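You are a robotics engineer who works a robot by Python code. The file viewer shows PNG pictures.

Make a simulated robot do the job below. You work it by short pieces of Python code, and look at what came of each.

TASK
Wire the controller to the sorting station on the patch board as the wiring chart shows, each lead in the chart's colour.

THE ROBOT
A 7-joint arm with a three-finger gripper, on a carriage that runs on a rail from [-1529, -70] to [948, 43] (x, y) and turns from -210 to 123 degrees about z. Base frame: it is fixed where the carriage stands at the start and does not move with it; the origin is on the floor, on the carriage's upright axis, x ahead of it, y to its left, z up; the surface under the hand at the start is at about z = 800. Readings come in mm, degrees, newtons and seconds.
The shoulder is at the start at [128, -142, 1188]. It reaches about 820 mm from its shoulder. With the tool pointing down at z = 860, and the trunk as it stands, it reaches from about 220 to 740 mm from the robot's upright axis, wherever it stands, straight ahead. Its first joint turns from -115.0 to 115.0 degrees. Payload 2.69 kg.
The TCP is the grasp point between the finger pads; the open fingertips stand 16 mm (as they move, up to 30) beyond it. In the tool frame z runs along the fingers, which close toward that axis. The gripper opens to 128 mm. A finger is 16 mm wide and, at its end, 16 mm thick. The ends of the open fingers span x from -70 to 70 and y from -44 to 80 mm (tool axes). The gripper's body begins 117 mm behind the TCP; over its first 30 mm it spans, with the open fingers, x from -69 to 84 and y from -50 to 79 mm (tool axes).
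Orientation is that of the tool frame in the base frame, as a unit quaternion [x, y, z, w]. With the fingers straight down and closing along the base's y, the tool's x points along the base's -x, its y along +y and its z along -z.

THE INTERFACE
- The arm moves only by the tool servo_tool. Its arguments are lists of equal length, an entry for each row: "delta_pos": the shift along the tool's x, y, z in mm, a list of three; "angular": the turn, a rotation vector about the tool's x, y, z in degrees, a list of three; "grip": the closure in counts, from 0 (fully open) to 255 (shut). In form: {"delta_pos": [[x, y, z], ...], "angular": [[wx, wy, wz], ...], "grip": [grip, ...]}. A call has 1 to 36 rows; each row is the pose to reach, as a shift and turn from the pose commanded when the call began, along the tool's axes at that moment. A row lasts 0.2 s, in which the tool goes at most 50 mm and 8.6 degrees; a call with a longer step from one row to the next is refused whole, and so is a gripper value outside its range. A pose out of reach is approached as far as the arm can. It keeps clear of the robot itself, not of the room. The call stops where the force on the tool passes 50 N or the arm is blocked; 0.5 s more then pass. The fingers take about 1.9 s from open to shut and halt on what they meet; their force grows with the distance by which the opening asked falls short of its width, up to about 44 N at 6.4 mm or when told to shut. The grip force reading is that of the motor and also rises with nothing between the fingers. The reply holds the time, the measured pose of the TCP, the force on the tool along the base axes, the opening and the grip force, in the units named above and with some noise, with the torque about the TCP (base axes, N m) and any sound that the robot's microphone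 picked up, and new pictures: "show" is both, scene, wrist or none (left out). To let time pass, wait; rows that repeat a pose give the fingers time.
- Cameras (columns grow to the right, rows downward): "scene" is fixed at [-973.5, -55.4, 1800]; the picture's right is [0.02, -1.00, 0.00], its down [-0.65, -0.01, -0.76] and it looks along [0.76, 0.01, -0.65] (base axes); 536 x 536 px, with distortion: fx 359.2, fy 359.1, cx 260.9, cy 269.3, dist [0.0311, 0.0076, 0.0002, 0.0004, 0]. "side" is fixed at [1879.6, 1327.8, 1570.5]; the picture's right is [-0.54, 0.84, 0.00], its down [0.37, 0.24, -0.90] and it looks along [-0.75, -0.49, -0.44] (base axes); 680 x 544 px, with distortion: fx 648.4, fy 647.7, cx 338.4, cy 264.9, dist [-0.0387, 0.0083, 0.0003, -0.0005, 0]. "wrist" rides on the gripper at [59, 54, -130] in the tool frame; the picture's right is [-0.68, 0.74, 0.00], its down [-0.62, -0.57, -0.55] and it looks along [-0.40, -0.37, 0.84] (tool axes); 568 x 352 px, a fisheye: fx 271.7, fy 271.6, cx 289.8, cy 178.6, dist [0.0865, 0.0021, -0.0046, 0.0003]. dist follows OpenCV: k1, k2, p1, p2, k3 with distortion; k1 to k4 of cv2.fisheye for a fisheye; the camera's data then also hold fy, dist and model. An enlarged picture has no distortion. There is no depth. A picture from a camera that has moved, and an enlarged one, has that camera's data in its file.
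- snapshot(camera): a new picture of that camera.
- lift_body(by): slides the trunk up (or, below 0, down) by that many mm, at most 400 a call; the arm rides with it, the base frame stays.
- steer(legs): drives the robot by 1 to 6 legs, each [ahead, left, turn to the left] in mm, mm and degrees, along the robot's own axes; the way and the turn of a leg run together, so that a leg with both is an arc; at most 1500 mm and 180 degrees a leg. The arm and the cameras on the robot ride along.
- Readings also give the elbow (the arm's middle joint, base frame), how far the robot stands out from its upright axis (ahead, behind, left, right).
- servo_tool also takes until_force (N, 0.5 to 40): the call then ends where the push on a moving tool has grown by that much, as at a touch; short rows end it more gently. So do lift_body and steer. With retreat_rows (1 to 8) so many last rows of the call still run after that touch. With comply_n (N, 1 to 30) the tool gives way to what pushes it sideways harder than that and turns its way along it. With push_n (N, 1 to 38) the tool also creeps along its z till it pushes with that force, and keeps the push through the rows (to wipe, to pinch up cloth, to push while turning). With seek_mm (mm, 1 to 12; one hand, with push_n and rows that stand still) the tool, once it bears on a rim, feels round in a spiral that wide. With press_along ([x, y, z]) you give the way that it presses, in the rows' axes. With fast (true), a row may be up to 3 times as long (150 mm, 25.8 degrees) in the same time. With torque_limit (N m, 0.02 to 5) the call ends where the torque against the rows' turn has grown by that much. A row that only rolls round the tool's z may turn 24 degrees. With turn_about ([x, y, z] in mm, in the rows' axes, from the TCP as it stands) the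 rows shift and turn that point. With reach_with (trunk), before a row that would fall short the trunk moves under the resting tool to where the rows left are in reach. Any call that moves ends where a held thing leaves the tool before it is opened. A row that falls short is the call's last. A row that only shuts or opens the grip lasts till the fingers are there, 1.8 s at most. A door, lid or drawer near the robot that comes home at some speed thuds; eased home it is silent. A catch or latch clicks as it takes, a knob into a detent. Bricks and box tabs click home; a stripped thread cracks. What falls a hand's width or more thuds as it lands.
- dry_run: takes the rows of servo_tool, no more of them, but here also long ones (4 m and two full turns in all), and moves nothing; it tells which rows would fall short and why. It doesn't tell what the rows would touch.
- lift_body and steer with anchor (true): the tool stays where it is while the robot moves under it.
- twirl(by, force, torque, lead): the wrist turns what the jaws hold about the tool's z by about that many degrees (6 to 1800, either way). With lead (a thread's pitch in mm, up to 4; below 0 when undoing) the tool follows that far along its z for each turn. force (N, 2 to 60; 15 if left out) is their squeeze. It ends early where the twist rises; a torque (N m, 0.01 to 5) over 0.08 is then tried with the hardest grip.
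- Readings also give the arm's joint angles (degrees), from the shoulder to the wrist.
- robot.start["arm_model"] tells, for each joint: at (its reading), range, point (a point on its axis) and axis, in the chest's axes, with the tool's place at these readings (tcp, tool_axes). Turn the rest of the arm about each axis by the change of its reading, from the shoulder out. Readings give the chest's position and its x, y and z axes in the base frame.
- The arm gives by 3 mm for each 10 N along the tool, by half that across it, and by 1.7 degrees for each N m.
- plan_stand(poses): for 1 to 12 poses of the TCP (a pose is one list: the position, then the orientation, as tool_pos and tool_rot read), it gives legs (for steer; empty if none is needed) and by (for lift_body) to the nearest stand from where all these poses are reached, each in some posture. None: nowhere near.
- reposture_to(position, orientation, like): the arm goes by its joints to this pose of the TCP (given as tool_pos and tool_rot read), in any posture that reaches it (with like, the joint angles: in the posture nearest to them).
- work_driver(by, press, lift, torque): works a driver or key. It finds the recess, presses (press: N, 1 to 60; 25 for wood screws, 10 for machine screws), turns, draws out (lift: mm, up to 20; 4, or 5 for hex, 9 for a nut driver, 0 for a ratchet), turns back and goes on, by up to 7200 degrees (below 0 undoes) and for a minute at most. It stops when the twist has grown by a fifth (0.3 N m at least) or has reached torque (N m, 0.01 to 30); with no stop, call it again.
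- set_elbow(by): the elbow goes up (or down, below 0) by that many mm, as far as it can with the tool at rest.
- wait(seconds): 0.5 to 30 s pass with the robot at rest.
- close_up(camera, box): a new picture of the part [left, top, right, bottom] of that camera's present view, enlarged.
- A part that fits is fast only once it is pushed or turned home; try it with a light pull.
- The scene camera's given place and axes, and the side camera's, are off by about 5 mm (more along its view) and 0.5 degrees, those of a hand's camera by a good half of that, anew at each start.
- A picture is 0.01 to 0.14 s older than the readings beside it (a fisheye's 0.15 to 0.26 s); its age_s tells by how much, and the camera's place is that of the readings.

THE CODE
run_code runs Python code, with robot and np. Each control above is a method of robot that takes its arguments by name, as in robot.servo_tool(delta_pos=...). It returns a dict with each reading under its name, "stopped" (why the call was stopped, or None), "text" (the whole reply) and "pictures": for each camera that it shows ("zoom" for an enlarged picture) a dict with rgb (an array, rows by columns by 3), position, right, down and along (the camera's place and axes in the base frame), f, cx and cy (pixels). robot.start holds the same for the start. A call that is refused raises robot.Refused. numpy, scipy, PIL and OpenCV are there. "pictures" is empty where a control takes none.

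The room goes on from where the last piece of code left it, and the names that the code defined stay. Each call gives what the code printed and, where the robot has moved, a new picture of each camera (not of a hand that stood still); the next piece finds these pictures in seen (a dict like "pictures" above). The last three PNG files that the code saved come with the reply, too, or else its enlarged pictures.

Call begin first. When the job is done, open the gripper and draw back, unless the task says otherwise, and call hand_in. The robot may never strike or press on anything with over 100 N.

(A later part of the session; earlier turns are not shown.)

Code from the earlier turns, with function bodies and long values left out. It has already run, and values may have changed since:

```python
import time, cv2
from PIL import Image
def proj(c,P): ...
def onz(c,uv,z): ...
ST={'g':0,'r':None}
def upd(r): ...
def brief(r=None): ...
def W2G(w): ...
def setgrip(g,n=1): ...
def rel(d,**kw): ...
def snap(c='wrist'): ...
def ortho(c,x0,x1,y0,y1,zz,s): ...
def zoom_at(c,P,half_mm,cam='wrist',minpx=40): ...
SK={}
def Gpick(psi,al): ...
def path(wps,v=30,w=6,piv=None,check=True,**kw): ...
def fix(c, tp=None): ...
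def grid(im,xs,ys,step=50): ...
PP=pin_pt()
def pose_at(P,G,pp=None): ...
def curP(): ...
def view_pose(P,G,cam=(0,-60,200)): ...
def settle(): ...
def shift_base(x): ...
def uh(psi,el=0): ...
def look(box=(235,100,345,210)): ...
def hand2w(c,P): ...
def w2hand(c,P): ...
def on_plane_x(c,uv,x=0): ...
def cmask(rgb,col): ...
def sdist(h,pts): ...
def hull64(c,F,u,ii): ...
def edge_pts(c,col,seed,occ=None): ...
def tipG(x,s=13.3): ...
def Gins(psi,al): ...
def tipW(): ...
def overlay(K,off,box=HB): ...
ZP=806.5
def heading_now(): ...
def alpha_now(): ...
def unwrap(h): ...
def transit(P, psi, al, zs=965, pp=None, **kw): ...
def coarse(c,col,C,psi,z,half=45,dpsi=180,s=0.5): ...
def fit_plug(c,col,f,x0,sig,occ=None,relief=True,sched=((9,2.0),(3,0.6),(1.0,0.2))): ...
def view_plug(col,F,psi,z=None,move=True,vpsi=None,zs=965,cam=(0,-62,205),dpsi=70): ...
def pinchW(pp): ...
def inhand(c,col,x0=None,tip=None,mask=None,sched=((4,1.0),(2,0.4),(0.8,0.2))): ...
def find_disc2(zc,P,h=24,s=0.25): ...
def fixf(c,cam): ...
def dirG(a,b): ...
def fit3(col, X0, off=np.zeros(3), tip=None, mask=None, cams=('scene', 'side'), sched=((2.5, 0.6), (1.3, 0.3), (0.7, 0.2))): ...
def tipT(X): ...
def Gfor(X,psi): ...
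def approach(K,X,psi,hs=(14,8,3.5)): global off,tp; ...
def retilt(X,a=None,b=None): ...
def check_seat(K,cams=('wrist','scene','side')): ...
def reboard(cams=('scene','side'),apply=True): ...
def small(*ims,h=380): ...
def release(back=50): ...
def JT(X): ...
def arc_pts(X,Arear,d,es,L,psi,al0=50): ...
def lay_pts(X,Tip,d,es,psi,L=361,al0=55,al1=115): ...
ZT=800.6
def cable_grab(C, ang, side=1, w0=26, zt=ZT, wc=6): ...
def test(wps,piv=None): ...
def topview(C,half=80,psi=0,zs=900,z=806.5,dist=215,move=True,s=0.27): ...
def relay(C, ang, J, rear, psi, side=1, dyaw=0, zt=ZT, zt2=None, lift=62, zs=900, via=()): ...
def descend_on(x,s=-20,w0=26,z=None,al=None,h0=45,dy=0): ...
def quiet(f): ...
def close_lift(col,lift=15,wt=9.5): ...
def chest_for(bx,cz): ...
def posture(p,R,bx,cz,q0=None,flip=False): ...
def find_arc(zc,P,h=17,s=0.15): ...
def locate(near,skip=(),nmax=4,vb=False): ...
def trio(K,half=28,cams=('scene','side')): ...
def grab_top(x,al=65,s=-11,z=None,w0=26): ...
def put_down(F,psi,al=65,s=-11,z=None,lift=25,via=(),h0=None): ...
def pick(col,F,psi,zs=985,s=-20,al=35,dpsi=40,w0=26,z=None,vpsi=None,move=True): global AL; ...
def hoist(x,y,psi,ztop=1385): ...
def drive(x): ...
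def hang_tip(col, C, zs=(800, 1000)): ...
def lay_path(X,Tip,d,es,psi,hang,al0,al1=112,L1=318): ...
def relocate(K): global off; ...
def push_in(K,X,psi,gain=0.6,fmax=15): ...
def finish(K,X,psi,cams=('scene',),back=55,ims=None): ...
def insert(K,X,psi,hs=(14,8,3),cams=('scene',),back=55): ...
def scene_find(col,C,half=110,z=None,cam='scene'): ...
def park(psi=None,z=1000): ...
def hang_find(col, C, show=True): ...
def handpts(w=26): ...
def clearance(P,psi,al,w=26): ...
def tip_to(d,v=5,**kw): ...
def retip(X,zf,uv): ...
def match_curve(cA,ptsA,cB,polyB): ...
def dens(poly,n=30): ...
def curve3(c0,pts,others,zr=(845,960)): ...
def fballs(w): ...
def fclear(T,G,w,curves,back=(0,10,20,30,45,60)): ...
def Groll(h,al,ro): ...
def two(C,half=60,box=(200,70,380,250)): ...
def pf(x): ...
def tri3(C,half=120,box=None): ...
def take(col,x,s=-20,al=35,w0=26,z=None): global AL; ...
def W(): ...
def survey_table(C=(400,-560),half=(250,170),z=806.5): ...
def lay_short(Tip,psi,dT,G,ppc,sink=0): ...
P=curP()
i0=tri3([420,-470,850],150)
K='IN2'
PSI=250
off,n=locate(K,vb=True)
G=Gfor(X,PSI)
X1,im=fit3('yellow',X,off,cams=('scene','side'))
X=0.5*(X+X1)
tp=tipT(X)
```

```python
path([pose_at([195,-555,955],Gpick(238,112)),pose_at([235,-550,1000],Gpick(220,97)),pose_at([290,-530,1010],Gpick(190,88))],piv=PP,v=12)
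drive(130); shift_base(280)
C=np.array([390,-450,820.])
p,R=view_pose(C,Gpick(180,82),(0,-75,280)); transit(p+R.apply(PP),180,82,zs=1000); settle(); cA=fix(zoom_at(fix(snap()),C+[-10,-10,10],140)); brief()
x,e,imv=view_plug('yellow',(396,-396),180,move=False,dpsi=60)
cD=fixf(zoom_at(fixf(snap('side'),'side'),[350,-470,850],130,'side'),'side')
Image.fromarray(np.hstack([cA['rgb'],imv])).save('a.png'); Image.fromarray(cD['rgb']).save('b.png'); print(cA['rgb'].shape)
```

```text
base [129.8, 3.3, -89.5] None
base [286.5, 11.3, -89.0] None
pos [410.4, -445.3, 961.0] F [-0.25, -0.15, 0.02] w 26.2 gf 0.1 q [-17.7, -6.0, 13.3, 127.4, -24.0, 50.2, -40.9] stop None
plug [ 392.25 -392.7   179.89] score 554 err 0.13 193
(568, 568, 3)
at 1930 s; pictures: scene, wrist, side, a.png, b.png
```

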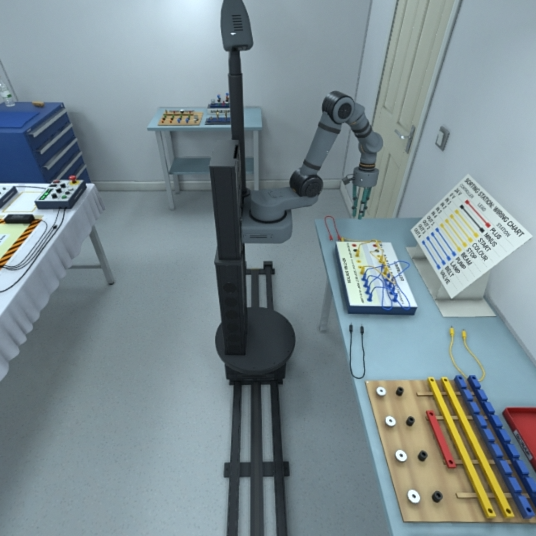

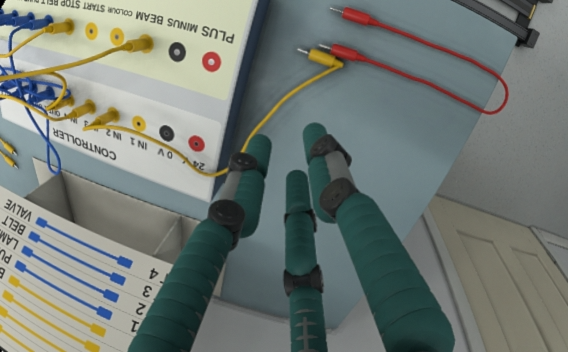

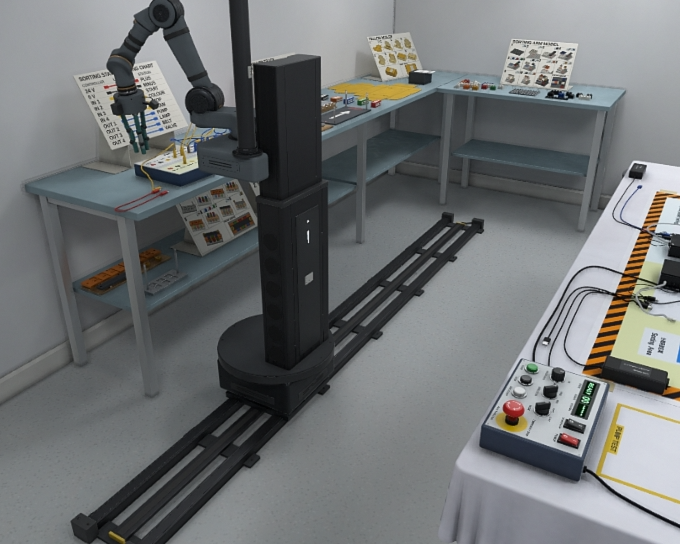

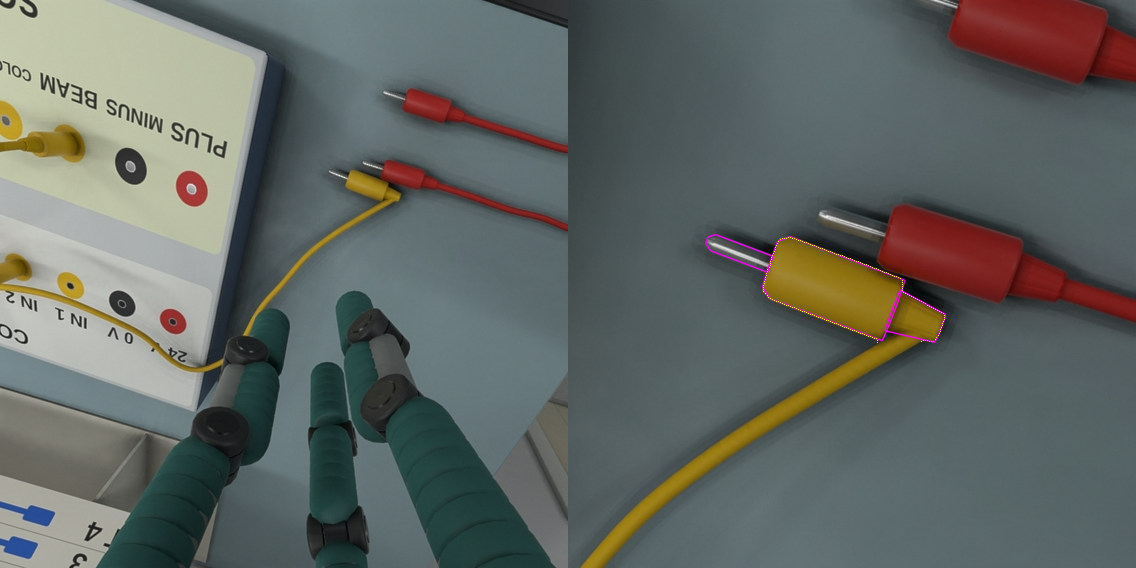

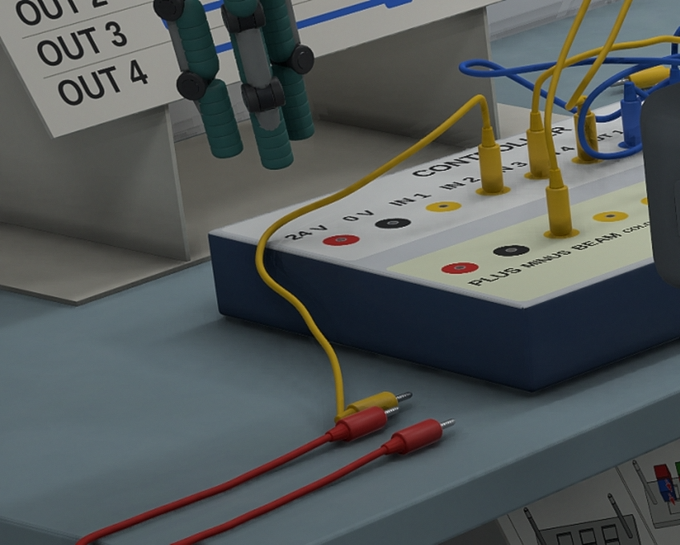

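```python
pA=[(397,198),(370,212),(345,226),(320,244),(298,265),(278,290),(258,313),(245,335),(215,366),(190,369),(160,350),(110,318),(50,294),(5,287)]
pD=[(341,416),(338,385),(332,355),(318,332),(298,303),(272,283),(259,262),(266,235),(300,208),(350,190),(410,150),(460,112),(480,96)]
Cy=curve3(cA,pA[:7],[(cD,pD[:8])],zr=(800,900)); Cy2=curve3(cA,pA[8:],[(cD,pD[5:])],zr=(830,930))
Image.fromarray(cA['rgb']).save('a.png')
```

```text
(397, 198) [ 426.8 -393.3  808. ] 0.2
(370, 212) [ 413.8 -407.9  801.5] 1.1
(345, 226) [ 400.8 -422.4  800. ] 2.0
(320, 244) [ 388.4 -438.   807.5] 0.2
(298, 265) [ 378.9 -453.5  820. ] 0.2
(278, 290) [ 371.3 -472.5  828.5] 0.4
(258, 313) [ 362.6 -492.1  833.5] 0.0
(215, 366) [ 343.4 -539.5  845.5] 0.0
(190, 369) [ 329.3 -540.4  858. ] 0.4
(160, 350) [ 311.3 -523.9  871. ] 0.3
(110, 318) [ 284.3 -503.2  885.5] 1.0
(50, 294) [ 257.2 -491.9  899.5] 0.8
(5, 287) [ 236.1 -493.4  905.5] 1.0
at 1930 s; pictures: a.png
```

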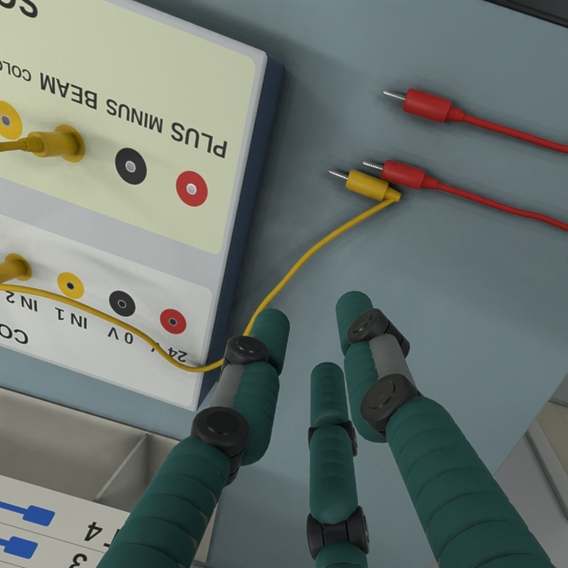

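```python
C=np.array([395,-435,815.])
p,R=view_pose(C,Gpick(110,75),(0,-75,235)); transit(p+R.apply(PP),110,75,zs=930); settle(); cB=fix(zoom_at(fix(snap()),C,90)); print(cA['position'],cB['position'])
im=cB['rgb'].copy()
for a in pA[:7]:
    q=proj(cB,np.array([onz(cA,a,z) for z in (803,813,823,833,843)])).astype(int)
    for k,u in enumerate(q): cv2.circle(im,tuple(u),2,(255,0,255) if k else (0,255,0),-1)
Image.fromarray(im).save('a.png')
```

```text
[ 402.18 -364.18 1096.24] [ 466.09 -451.63 1051.74]
at 1934 s; pictures: scene, wrist, side, a.png
```

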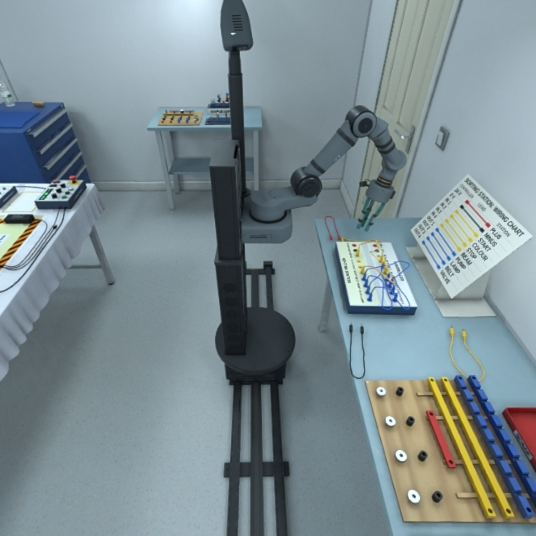

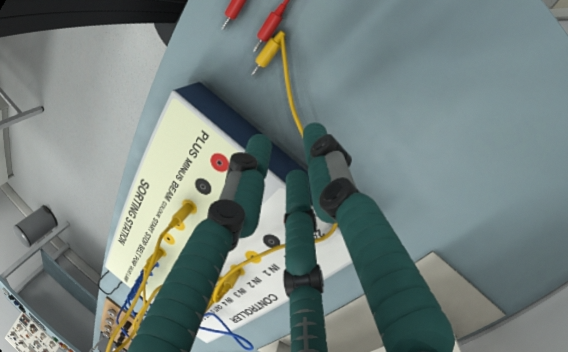

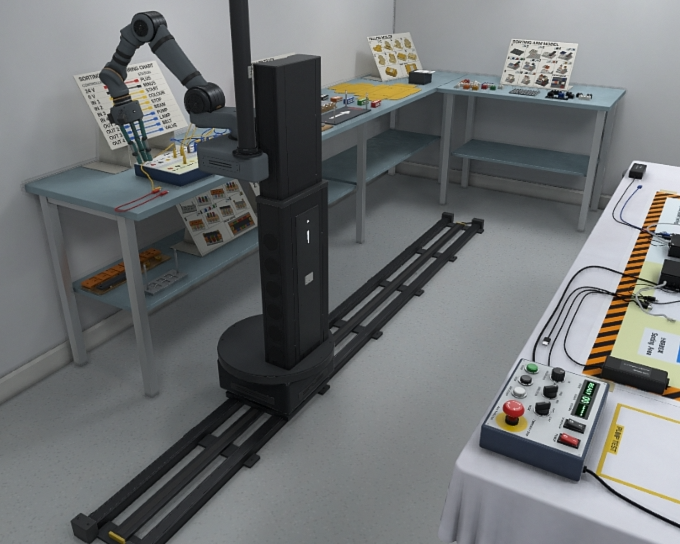

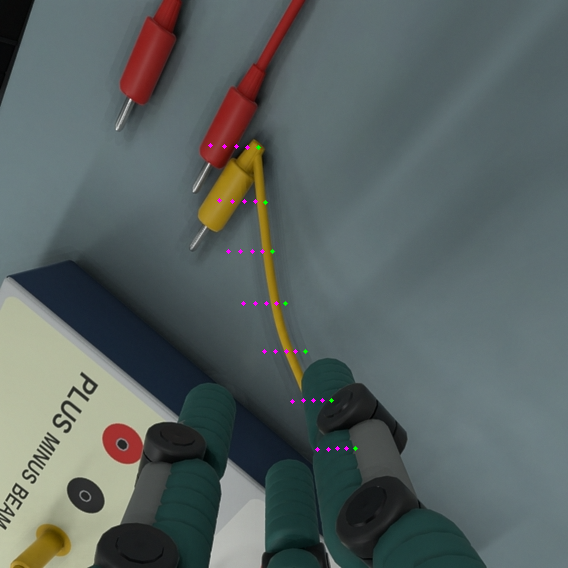

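```python
H=142; G=Gpick(H,90); C=np.array([389.5,-436,ZT])
transit(C+[0,0,75],H,90,zs=900); setgrip(W2G(24),1)
ppc=cable_grab(C,52,1,w0=24,wc=5); i0=look((200,70,380,250))['rgb']
rel([0,-8,25],v=5); rel([8,-32,45],v=5); rel([0,0,15],v=5); upd(robot.wait(seconds=1.5)); brief()
T,im=hang_find('yellow',pinchW(ppc)+[30,35,-45]); print(pinchW(ppc))
Image.fromarray(small(i0,look((180,40,400,260))['rgb'],im,h=400)).save('a.png')
```

```text
STOPPED stopped in row 9: the force on the tool changed by as much as was asked; the commanded pose now lies on the row's line, as far along as the tool got
touch [-1.74  1.14  0.8 ]
pos [390.2, -436.6, 830.8] F [0.04, 0.12, 0.11] w 7.8 gf 1.8 q [-17.9, 6.0, 35.5, 140.4, -4.1, 4.7, -7.7] stop None
STOPPED stopped in row 2: the held thing left the tool; the commanded pose is now the measured one
Traceback (most recent call last):
  File "code179", line 4, in <module>
    rel([0,-8,25],v=5); rel([8,-32,45],v=5); rel([0,0,15],v=5); upd(robot.wait(seconds=1.5)); brief()
    ~~~^^^^^^^^^^^^^^^
  File "code4", line 33, in rel
    def rel(d,**kw): return goto(ST['p']+np.array(d,float),**kw)
                            ~~~~^^^^^^^^^^^^^^^^^^^^^^^^^^^^^^^^
  File "code11", line 19, in goto
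    return path([(p,R)],v,w,piv,check,**kw)
  File "code11", line 31, in path
    if r['stopped'] and 'until_force' not in kw and 'push_n' not in kw: raise Short(r['text'])
                                                                        ^^^^^^^^^^^^^^^^^^^^^^
Short: clock: 1949.0
tool_pos: [390.4, -436.3, 830.7]
tool_rot: [0.558, 0.83, -0.001, -0.001]
wrist_force: [0.2, 0.0, -0.9]
ft_torque: [-0.01, 0.03, 0.01]
grip_width: 6.2
grip_force: 2.7
joint angles: [-17.9, 5.9, 35.5, 140.5, -4.0, 4.6, -7.8]
elbow: [378.9, -385.5, 1338.2]
joints allow a turn about the tool's z of: [200.0, -180.0]
trunk travel left (down, up): [-743.0, 247.0]
robot x, y, heading: [286.6, 11.3, -89.0]
stands out: [516.0, 219.0, 877.0, 2030.0]
chest position: [285.9, 12.2, 1126.2]
chest axes: [[0.0127, -0.9999, -0.0003], [0.9999, 0.0127, -0.0003], [0.0003, -0.0003, 1.0]]
stopped in row 2: the held thing left the tool; the commanded pose is now the measured one
at 1949 s; pictures: scene, wrist, side, 3133_zoom.png
```

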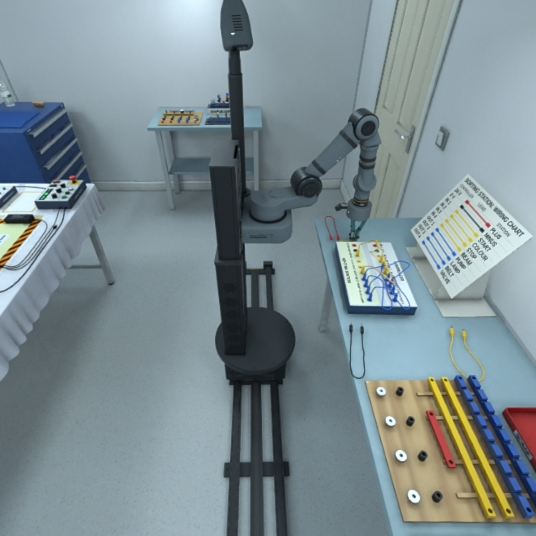

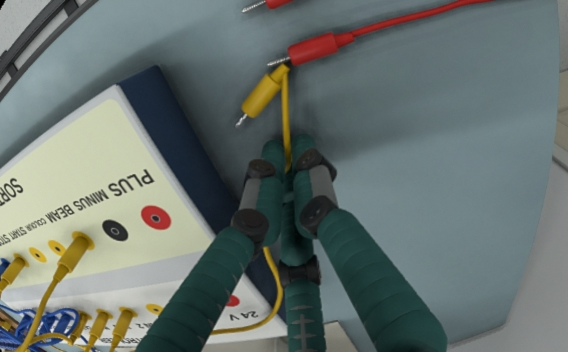

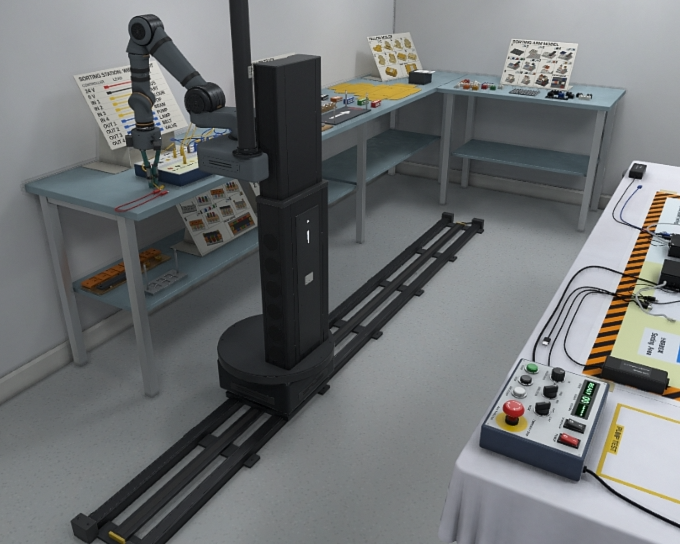

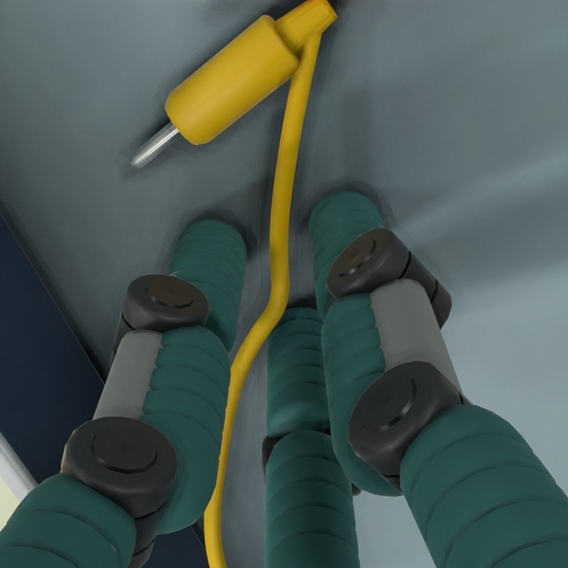

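```python
settle(); brief()
rel([0,-6,20],v=3); settle(); brief(); rel([6,-25,35],v=5); rel([2,-9,28],v=5); upd(robot.wait(seconds=1.5)); brief()
T,im=hang_find('yellow',pinchW(ppc)+[30,35,-45]); print(pinchW(ppc))
Image.fromarray(small(look((180,40,400,260))['rgb'],im,h=400)).save('a.png')
```

```text
pos [390.3, -436.1, 831.0] F [0.22, 0.05, 0.2] w 6.2 gf 2.8 q [-17.9, 5.9, 35.4, 140.5, -4.0, 4.6, -7.8] stop None
pos [390.6, -443.5, 849.5] F [-0.05, 0.08, -0.27] w 6.2 gf 2.7 q [-17.1, 4.9, 31.2, 139.3, -4.0, 11.0, -10.7] stop None
pos [397.1, -476.5, 912.2] F [0.14, 0.0, -0.11] w 6.2 gf 2.8 q [-15.6, 2.6, 22.4, 128.2, -9.1, 34.0, -16.8] stop None
hanging tip [ 405.32 -435.14  817.04] [0.88, 0.88]
[ 394.66 -474.76  882.7 ]
at 1958 s; pictures: scene, wrist, side, a.png
```

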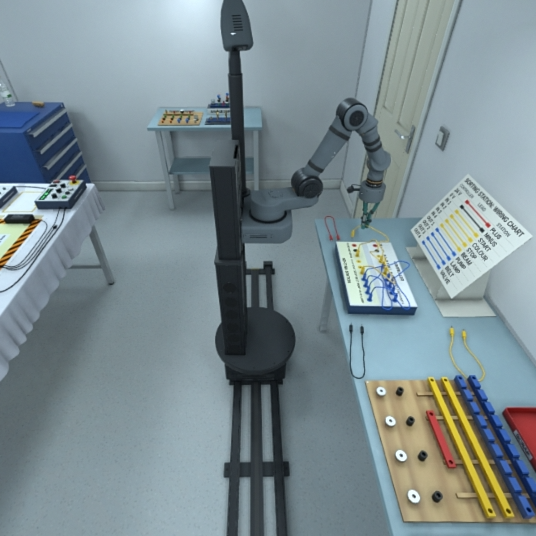

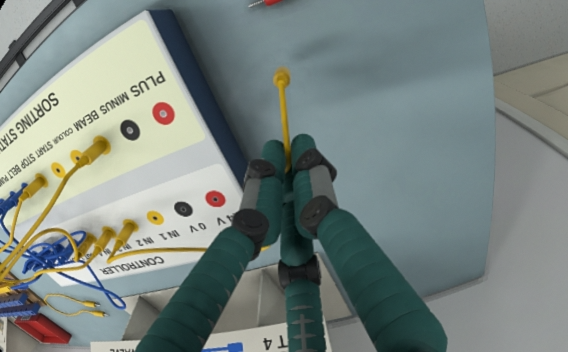

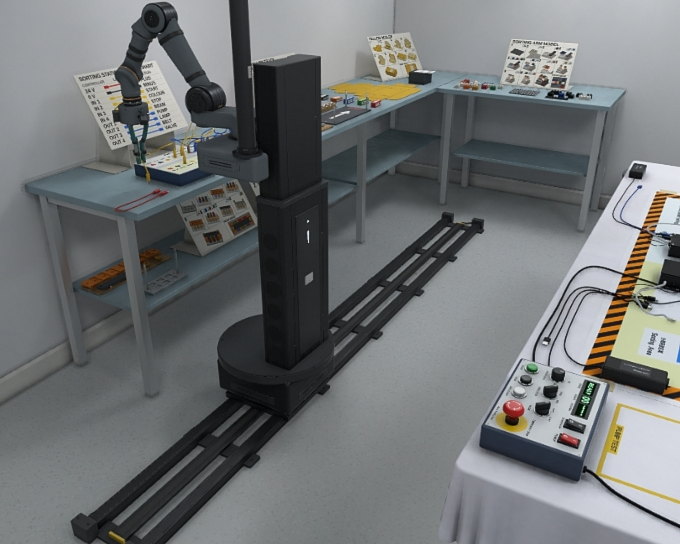

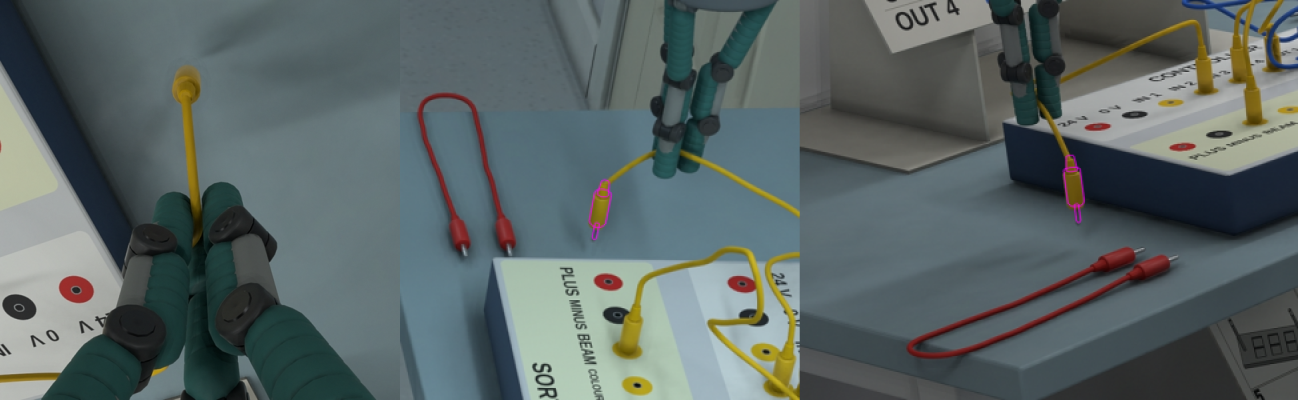

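```python
dT=pinchW(ppc)-T; print(dT)
def lay_short(Tip,psi,dT,G,ppc,zmin=ZT+3):
    Tip=np.array([Tip[0],Tip[1],ZT])
    path([pose_at(Tip+dT+[0,0,8],G,ppc)],v=6,piv=PP); upd(robot.wait(seconds=1.5))
    pts=[Tip+dT-uh(psi)*(49*np.cos(a)+dd)+[0,0,49*np.sin(a)+6*np.cos(a)-49-dz] for a,dd,dz in zip(np.radians([90,78,62,45,28,12,0]),[0,2,4,5,6,8,10],[0,2,4,6,9,12,14])]
    print(pts[-1]); path([pose_at(p,G,ppc) for p in pts],v=4,piv=PP,until_force=3); settle()
lay_short((442,-425),100,dT,G,ppc); i0=look((180,20,400,240))['rgb']
setgrip(W2G(24),2); rel([0,0,55],v=8); upd(robot.wait(seconds=1.5))
zz=fix(snap()); im=grid(*ortho(zz,340,540,-570,-370,806.5,0.4),step=20)
Image.fromarray(small(i0,im,h=500)).save('a.png'); brief()
```

```text
[-10.65 -39.62  65.66]
[ 441.59 -522.72  809.26]
pos [444.0, -526.1, 892.8] F [0.2, 0.01, -0.01] w 24.1 gf 0.0 q [-17.8, 0.7, 33.6, 112.1, -10.1, 40.0, -14.8] stop None
at 1973 s; pictures: scene, wrist, side, a.png
```

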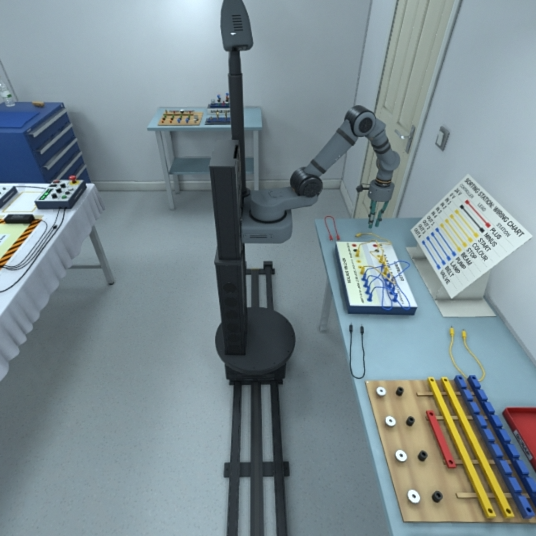

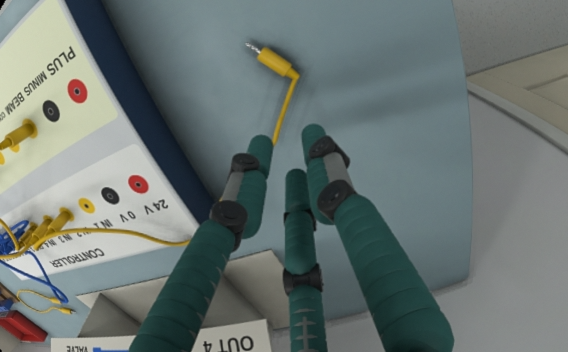

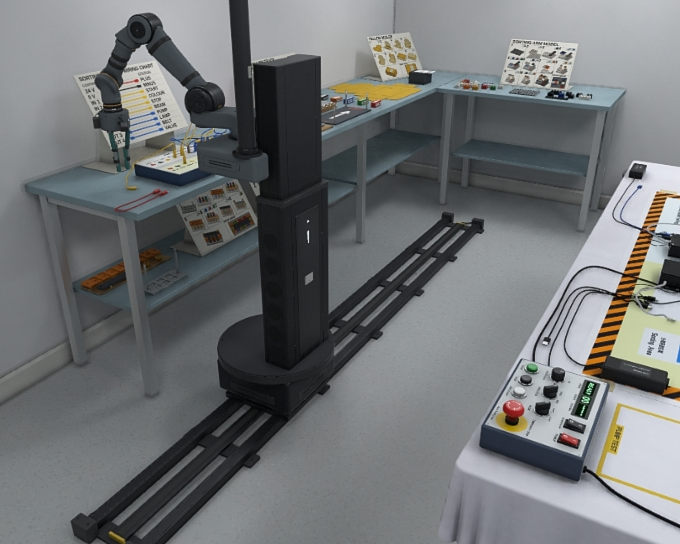

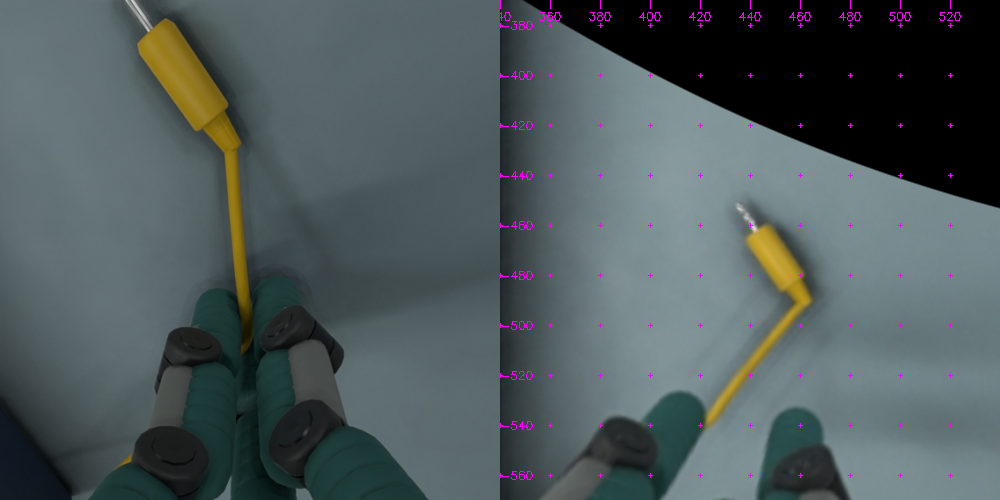

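```python
rel([0,0,40],v=10); shift_base(540)
x,e,imv=view_plug('yellow',(442,-461),127,zs=900,dpsi=30); Image.fromarray(imv).save('b.png'); assert e<0.25
P=np.array([x[0],x[1],ZP])-20*uh(x[2]); print(clearance(P,x[2],35))
X=take('yellow',x)
```

```text
base [542.6, 25.3, -89.5] None
plug [ 442.63 -461.41  124.71] score 608 err 0.12 210
{'board': None, 'plug': (201.3, 'BEAM'), 'chart': 999}
touch along,side,z [ 1.97 -2.1   0.41]
preload 2.92 w 16.1 15.6 gf 26.3 F [0.0, 0.0, 0.34]
inhand [ 3.03 39.85 46.88] 0.13 pinch s 16.0 offset -1.28 w 15.6
pos [464.1, -492.3, 843.3] F [0.07, 0.0, -0.62] w 15.6 gf 26.2 q [-3.6, -0.6, 82.9, 47.1, -68.0, 124.7, -36.6] stop None
at 2003 s; pictures: scene, wrist, side, b.png, a.png
```

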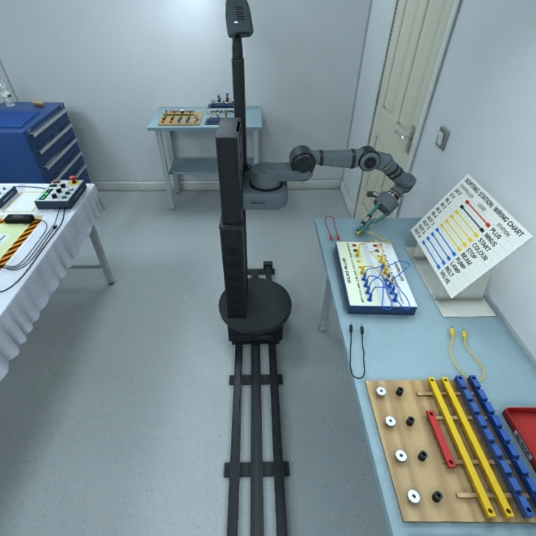

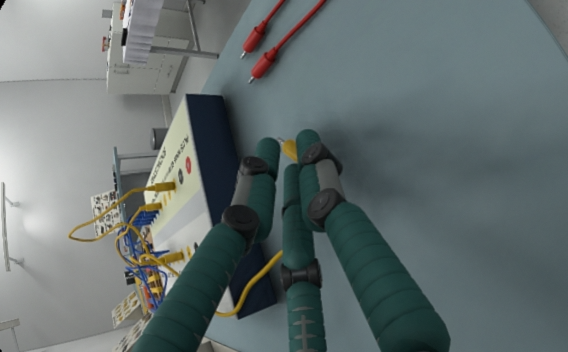

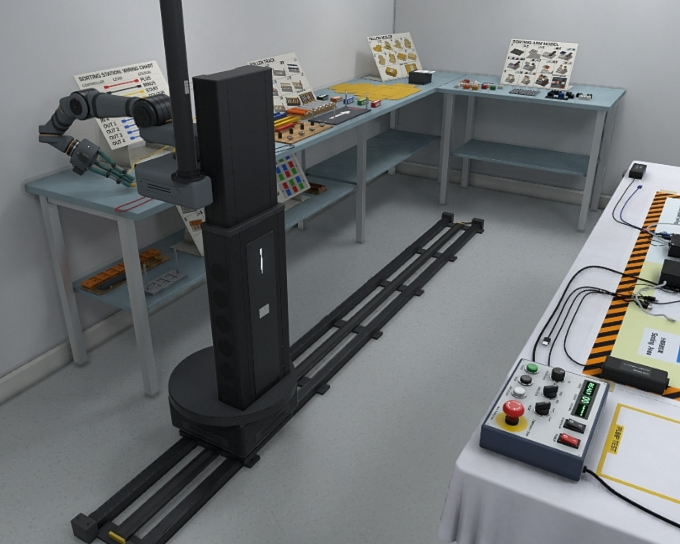

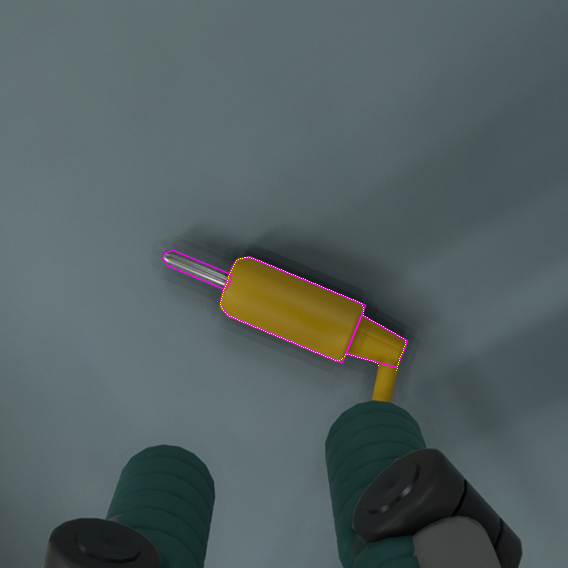

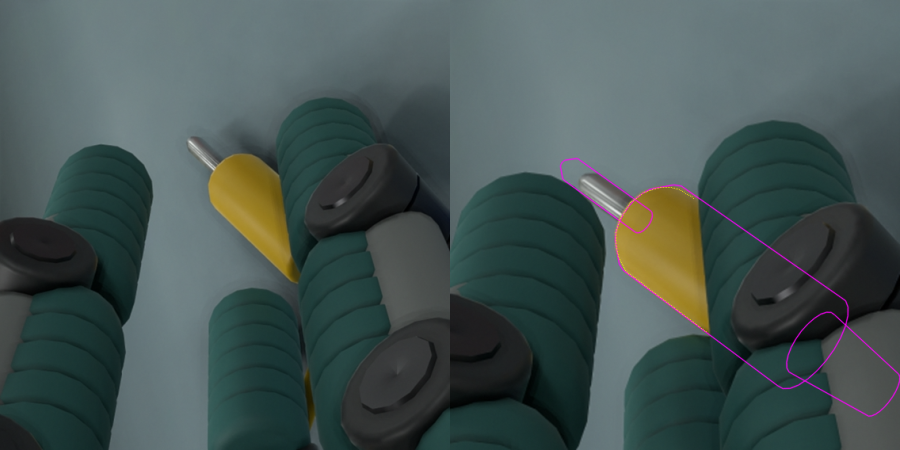

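```python
P=curP()
wp=[pose_at([P[0]-5,P[1],870],Gpick(125,42)),pose_at([400,-485,940],Gpick(118,58)),pose_at([320,-495,1010],Gpick(110,72))]
print(test(wp,PP)); path(wp,v=10,w=4,piv=PP); W()
shift_base(200); upd(robot.lift_body(by=165,until_force=4)); W(); print(curP())
wp=[pose_at([200,-520,1195],Gpick(104,76)),pose_at([70,-520,1170],Gpick(100,82))]
print(test(wp,PP)); path(wp,v=12,w=4,piv=PP,until_force=3); W()
shift_base(-270); W()
Image.fromarray(tri3([140,-490,1020],200)).save('b.png')
```

```text
('every row is in reach', [14.0, 9.0, 33.0, 75.0, -44.0, 103.0, -42.0])
w 15.6 gf 25.5 q [14.0, 9.0, 33.0, 75.0, -44.0, 103.0, -42.0]
base [205.9, 12.2, -89.9] None
w 15.6 gf 25.9 q [-15.0, -0.0, 27.0, 86.0, -33.0, 103.0, -6.0]
[ 320.49 -495.6  1175.68]
('every row is in reach', [7.0, 11.0, 22.0, 93.0, -29.0, 86.0, -21.0])
w 15.6 gf 25.9 q [7.0, 11.0, 22.0, 93.0, -29.0, 86.0, -22.0]
base [-271.4, -12.5, -90.2] None
w 15.6 gf 26.0 q [-33.0, -4.0, 37.0, 66.0, -28.0, 101.0, 24.0]
at 2048 s; pictures: scene, wrist, side, b.png
```

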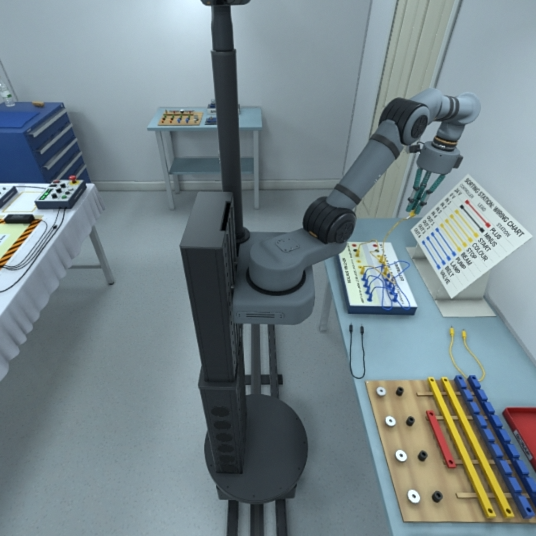

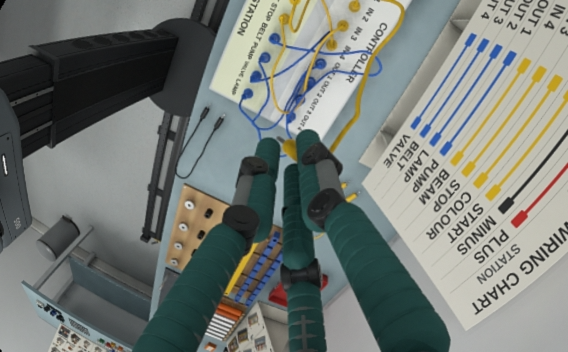

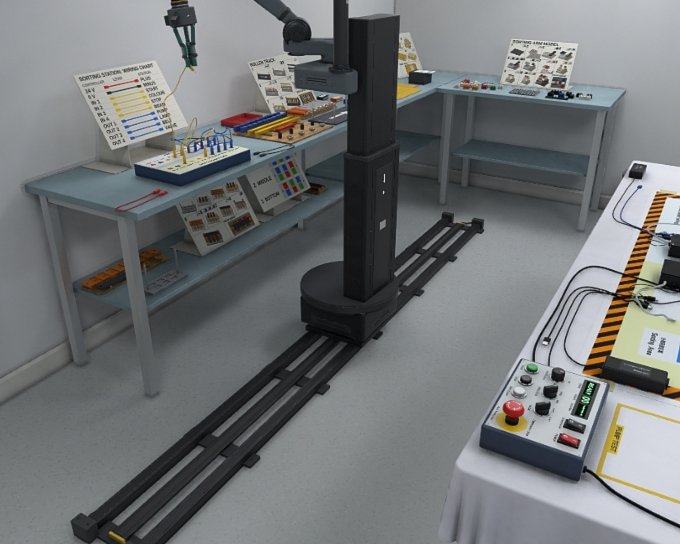

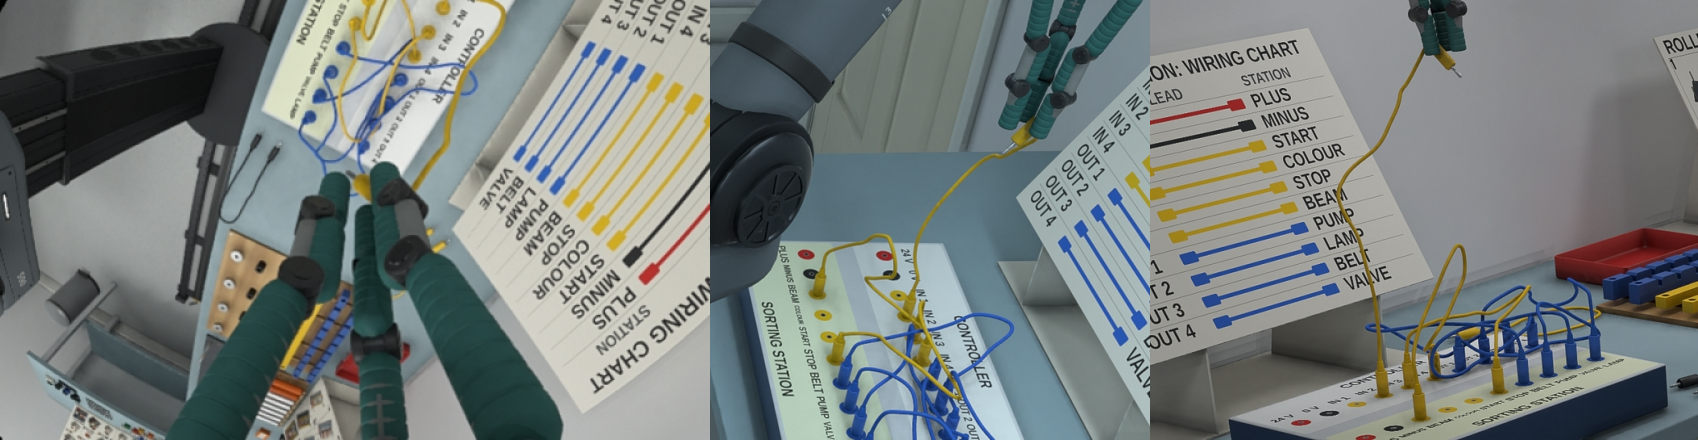

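```python
path([pose_at([-40,-515,1105],Gpick(100,85))],v=12,piv=PP,until_force=2.5); upd(robot.lift_body(by=-80,until_force=3)); upd(robot.lift_body(by=-85,anchor=True)); W(); print(curP(),ST['r']['chest position'])
path([pose_at([-130,-508,985],Gpick(100,85))],v=8,piv=PP,until_force=2.5); upd(robot.wait(seconds=2)); i0=tri3([30,-490,920],190)
wp=[pose_at([-30,-490,990],Gpick(100,90)),pose_at([55,-465,985],Gpick(100,97))]
r=path(wp,v=6,w=4,piv=PP,until_force=2.5); settle(); W(); i1=tri3([90,-480,920],160)
Image.fromarray(np.vstack([i0,i1])).save('b.png')
```

```text
w 15.6 gf 24.9 q [-26.0, -2.0, 20.0, 90.0, -25.0, 88.0, 21.0]
[ -38.8  -516.82 1025.32] [-272.4, -12.9, 1127.1]
w 15.6 gf 25.4 q [-41.0, -3.0, 14.0, 110.0, -20.0, 58.0, 50.0]
at 2076 s; pictures: scene, wrist, side, b.png
```

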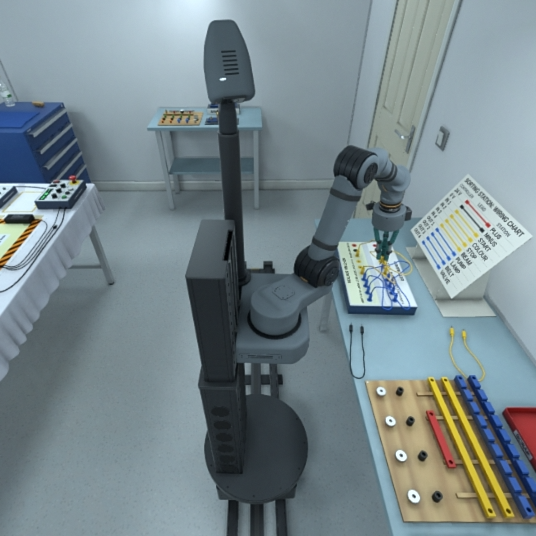

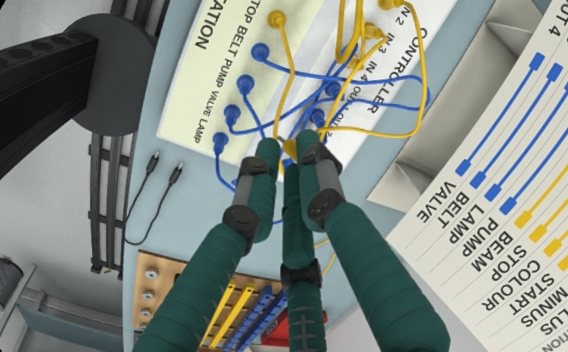

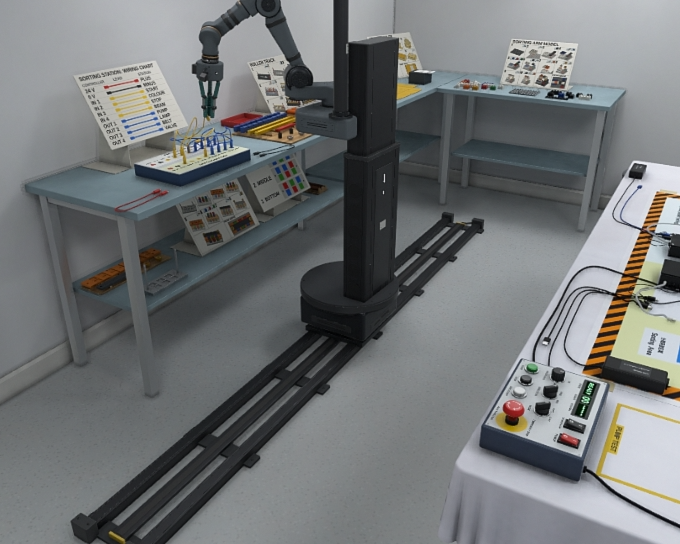

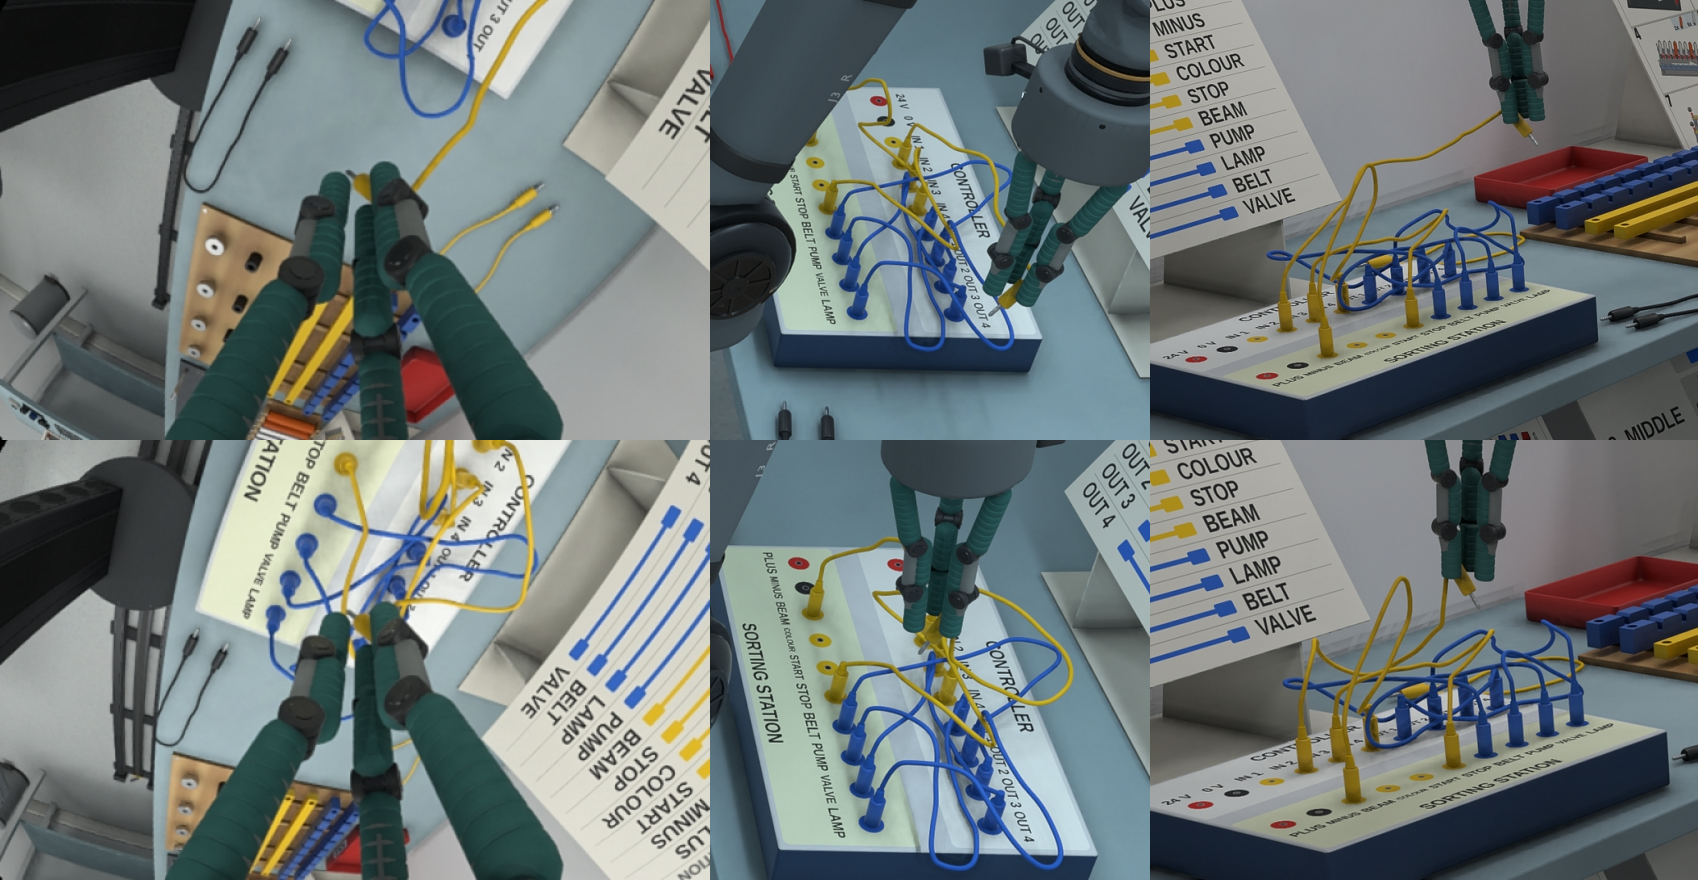

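```python
wp=[pose_at([100,-432,975],Gpick(100,107)),pose_at([150,-412,955],Gpick(100,116)),pose_at([196,-410,930],Gpick(100,120))]
r=path(wp,v=6,w=4,piv=PP,until_force=2.5); settle(); W(); i0=tri3([160,-460,910],130,box=(170,40,410,280))
K='COLOUR'; PSI=100; off,n=locate(K,vb=True)
X1,im=fit3('yellow',[2,3.5,45,35,6],off,cams=('scene','side')); X1,im=fit3('yellow',X1,off,cams=('scene','side'))
Image.fromarray(im).save('a.png'); Image.fromarray(i0).save('b.png')
```

```text
w 15.6 gf 25.2 q [-71.0, 4.0, 27.0, 119.0, -67.0, 35.0, 129.0]
loc [('COLOUR', 1, np.float64(9.5)), ('START', 0.9, np.float64(9.55)), ('MINUS', 1, np.float64(9.5)), ('BEAM', 0.9, np.float64(9.57))] [ 0.02 -1.39 -1.15] res 0.02
fit3 [ 0.99  2.3  43.27 41.06  3.11] [135, 22, 48] [0.16, 0.31, 0.24]
fit3 [ 0.93  2.3  43.22 41.15  2.86] [136, 23, 48] [0.16, 0.32, 0.22]
at 2084 s; pictures: scene, wrist, side, a.png, b.png
```

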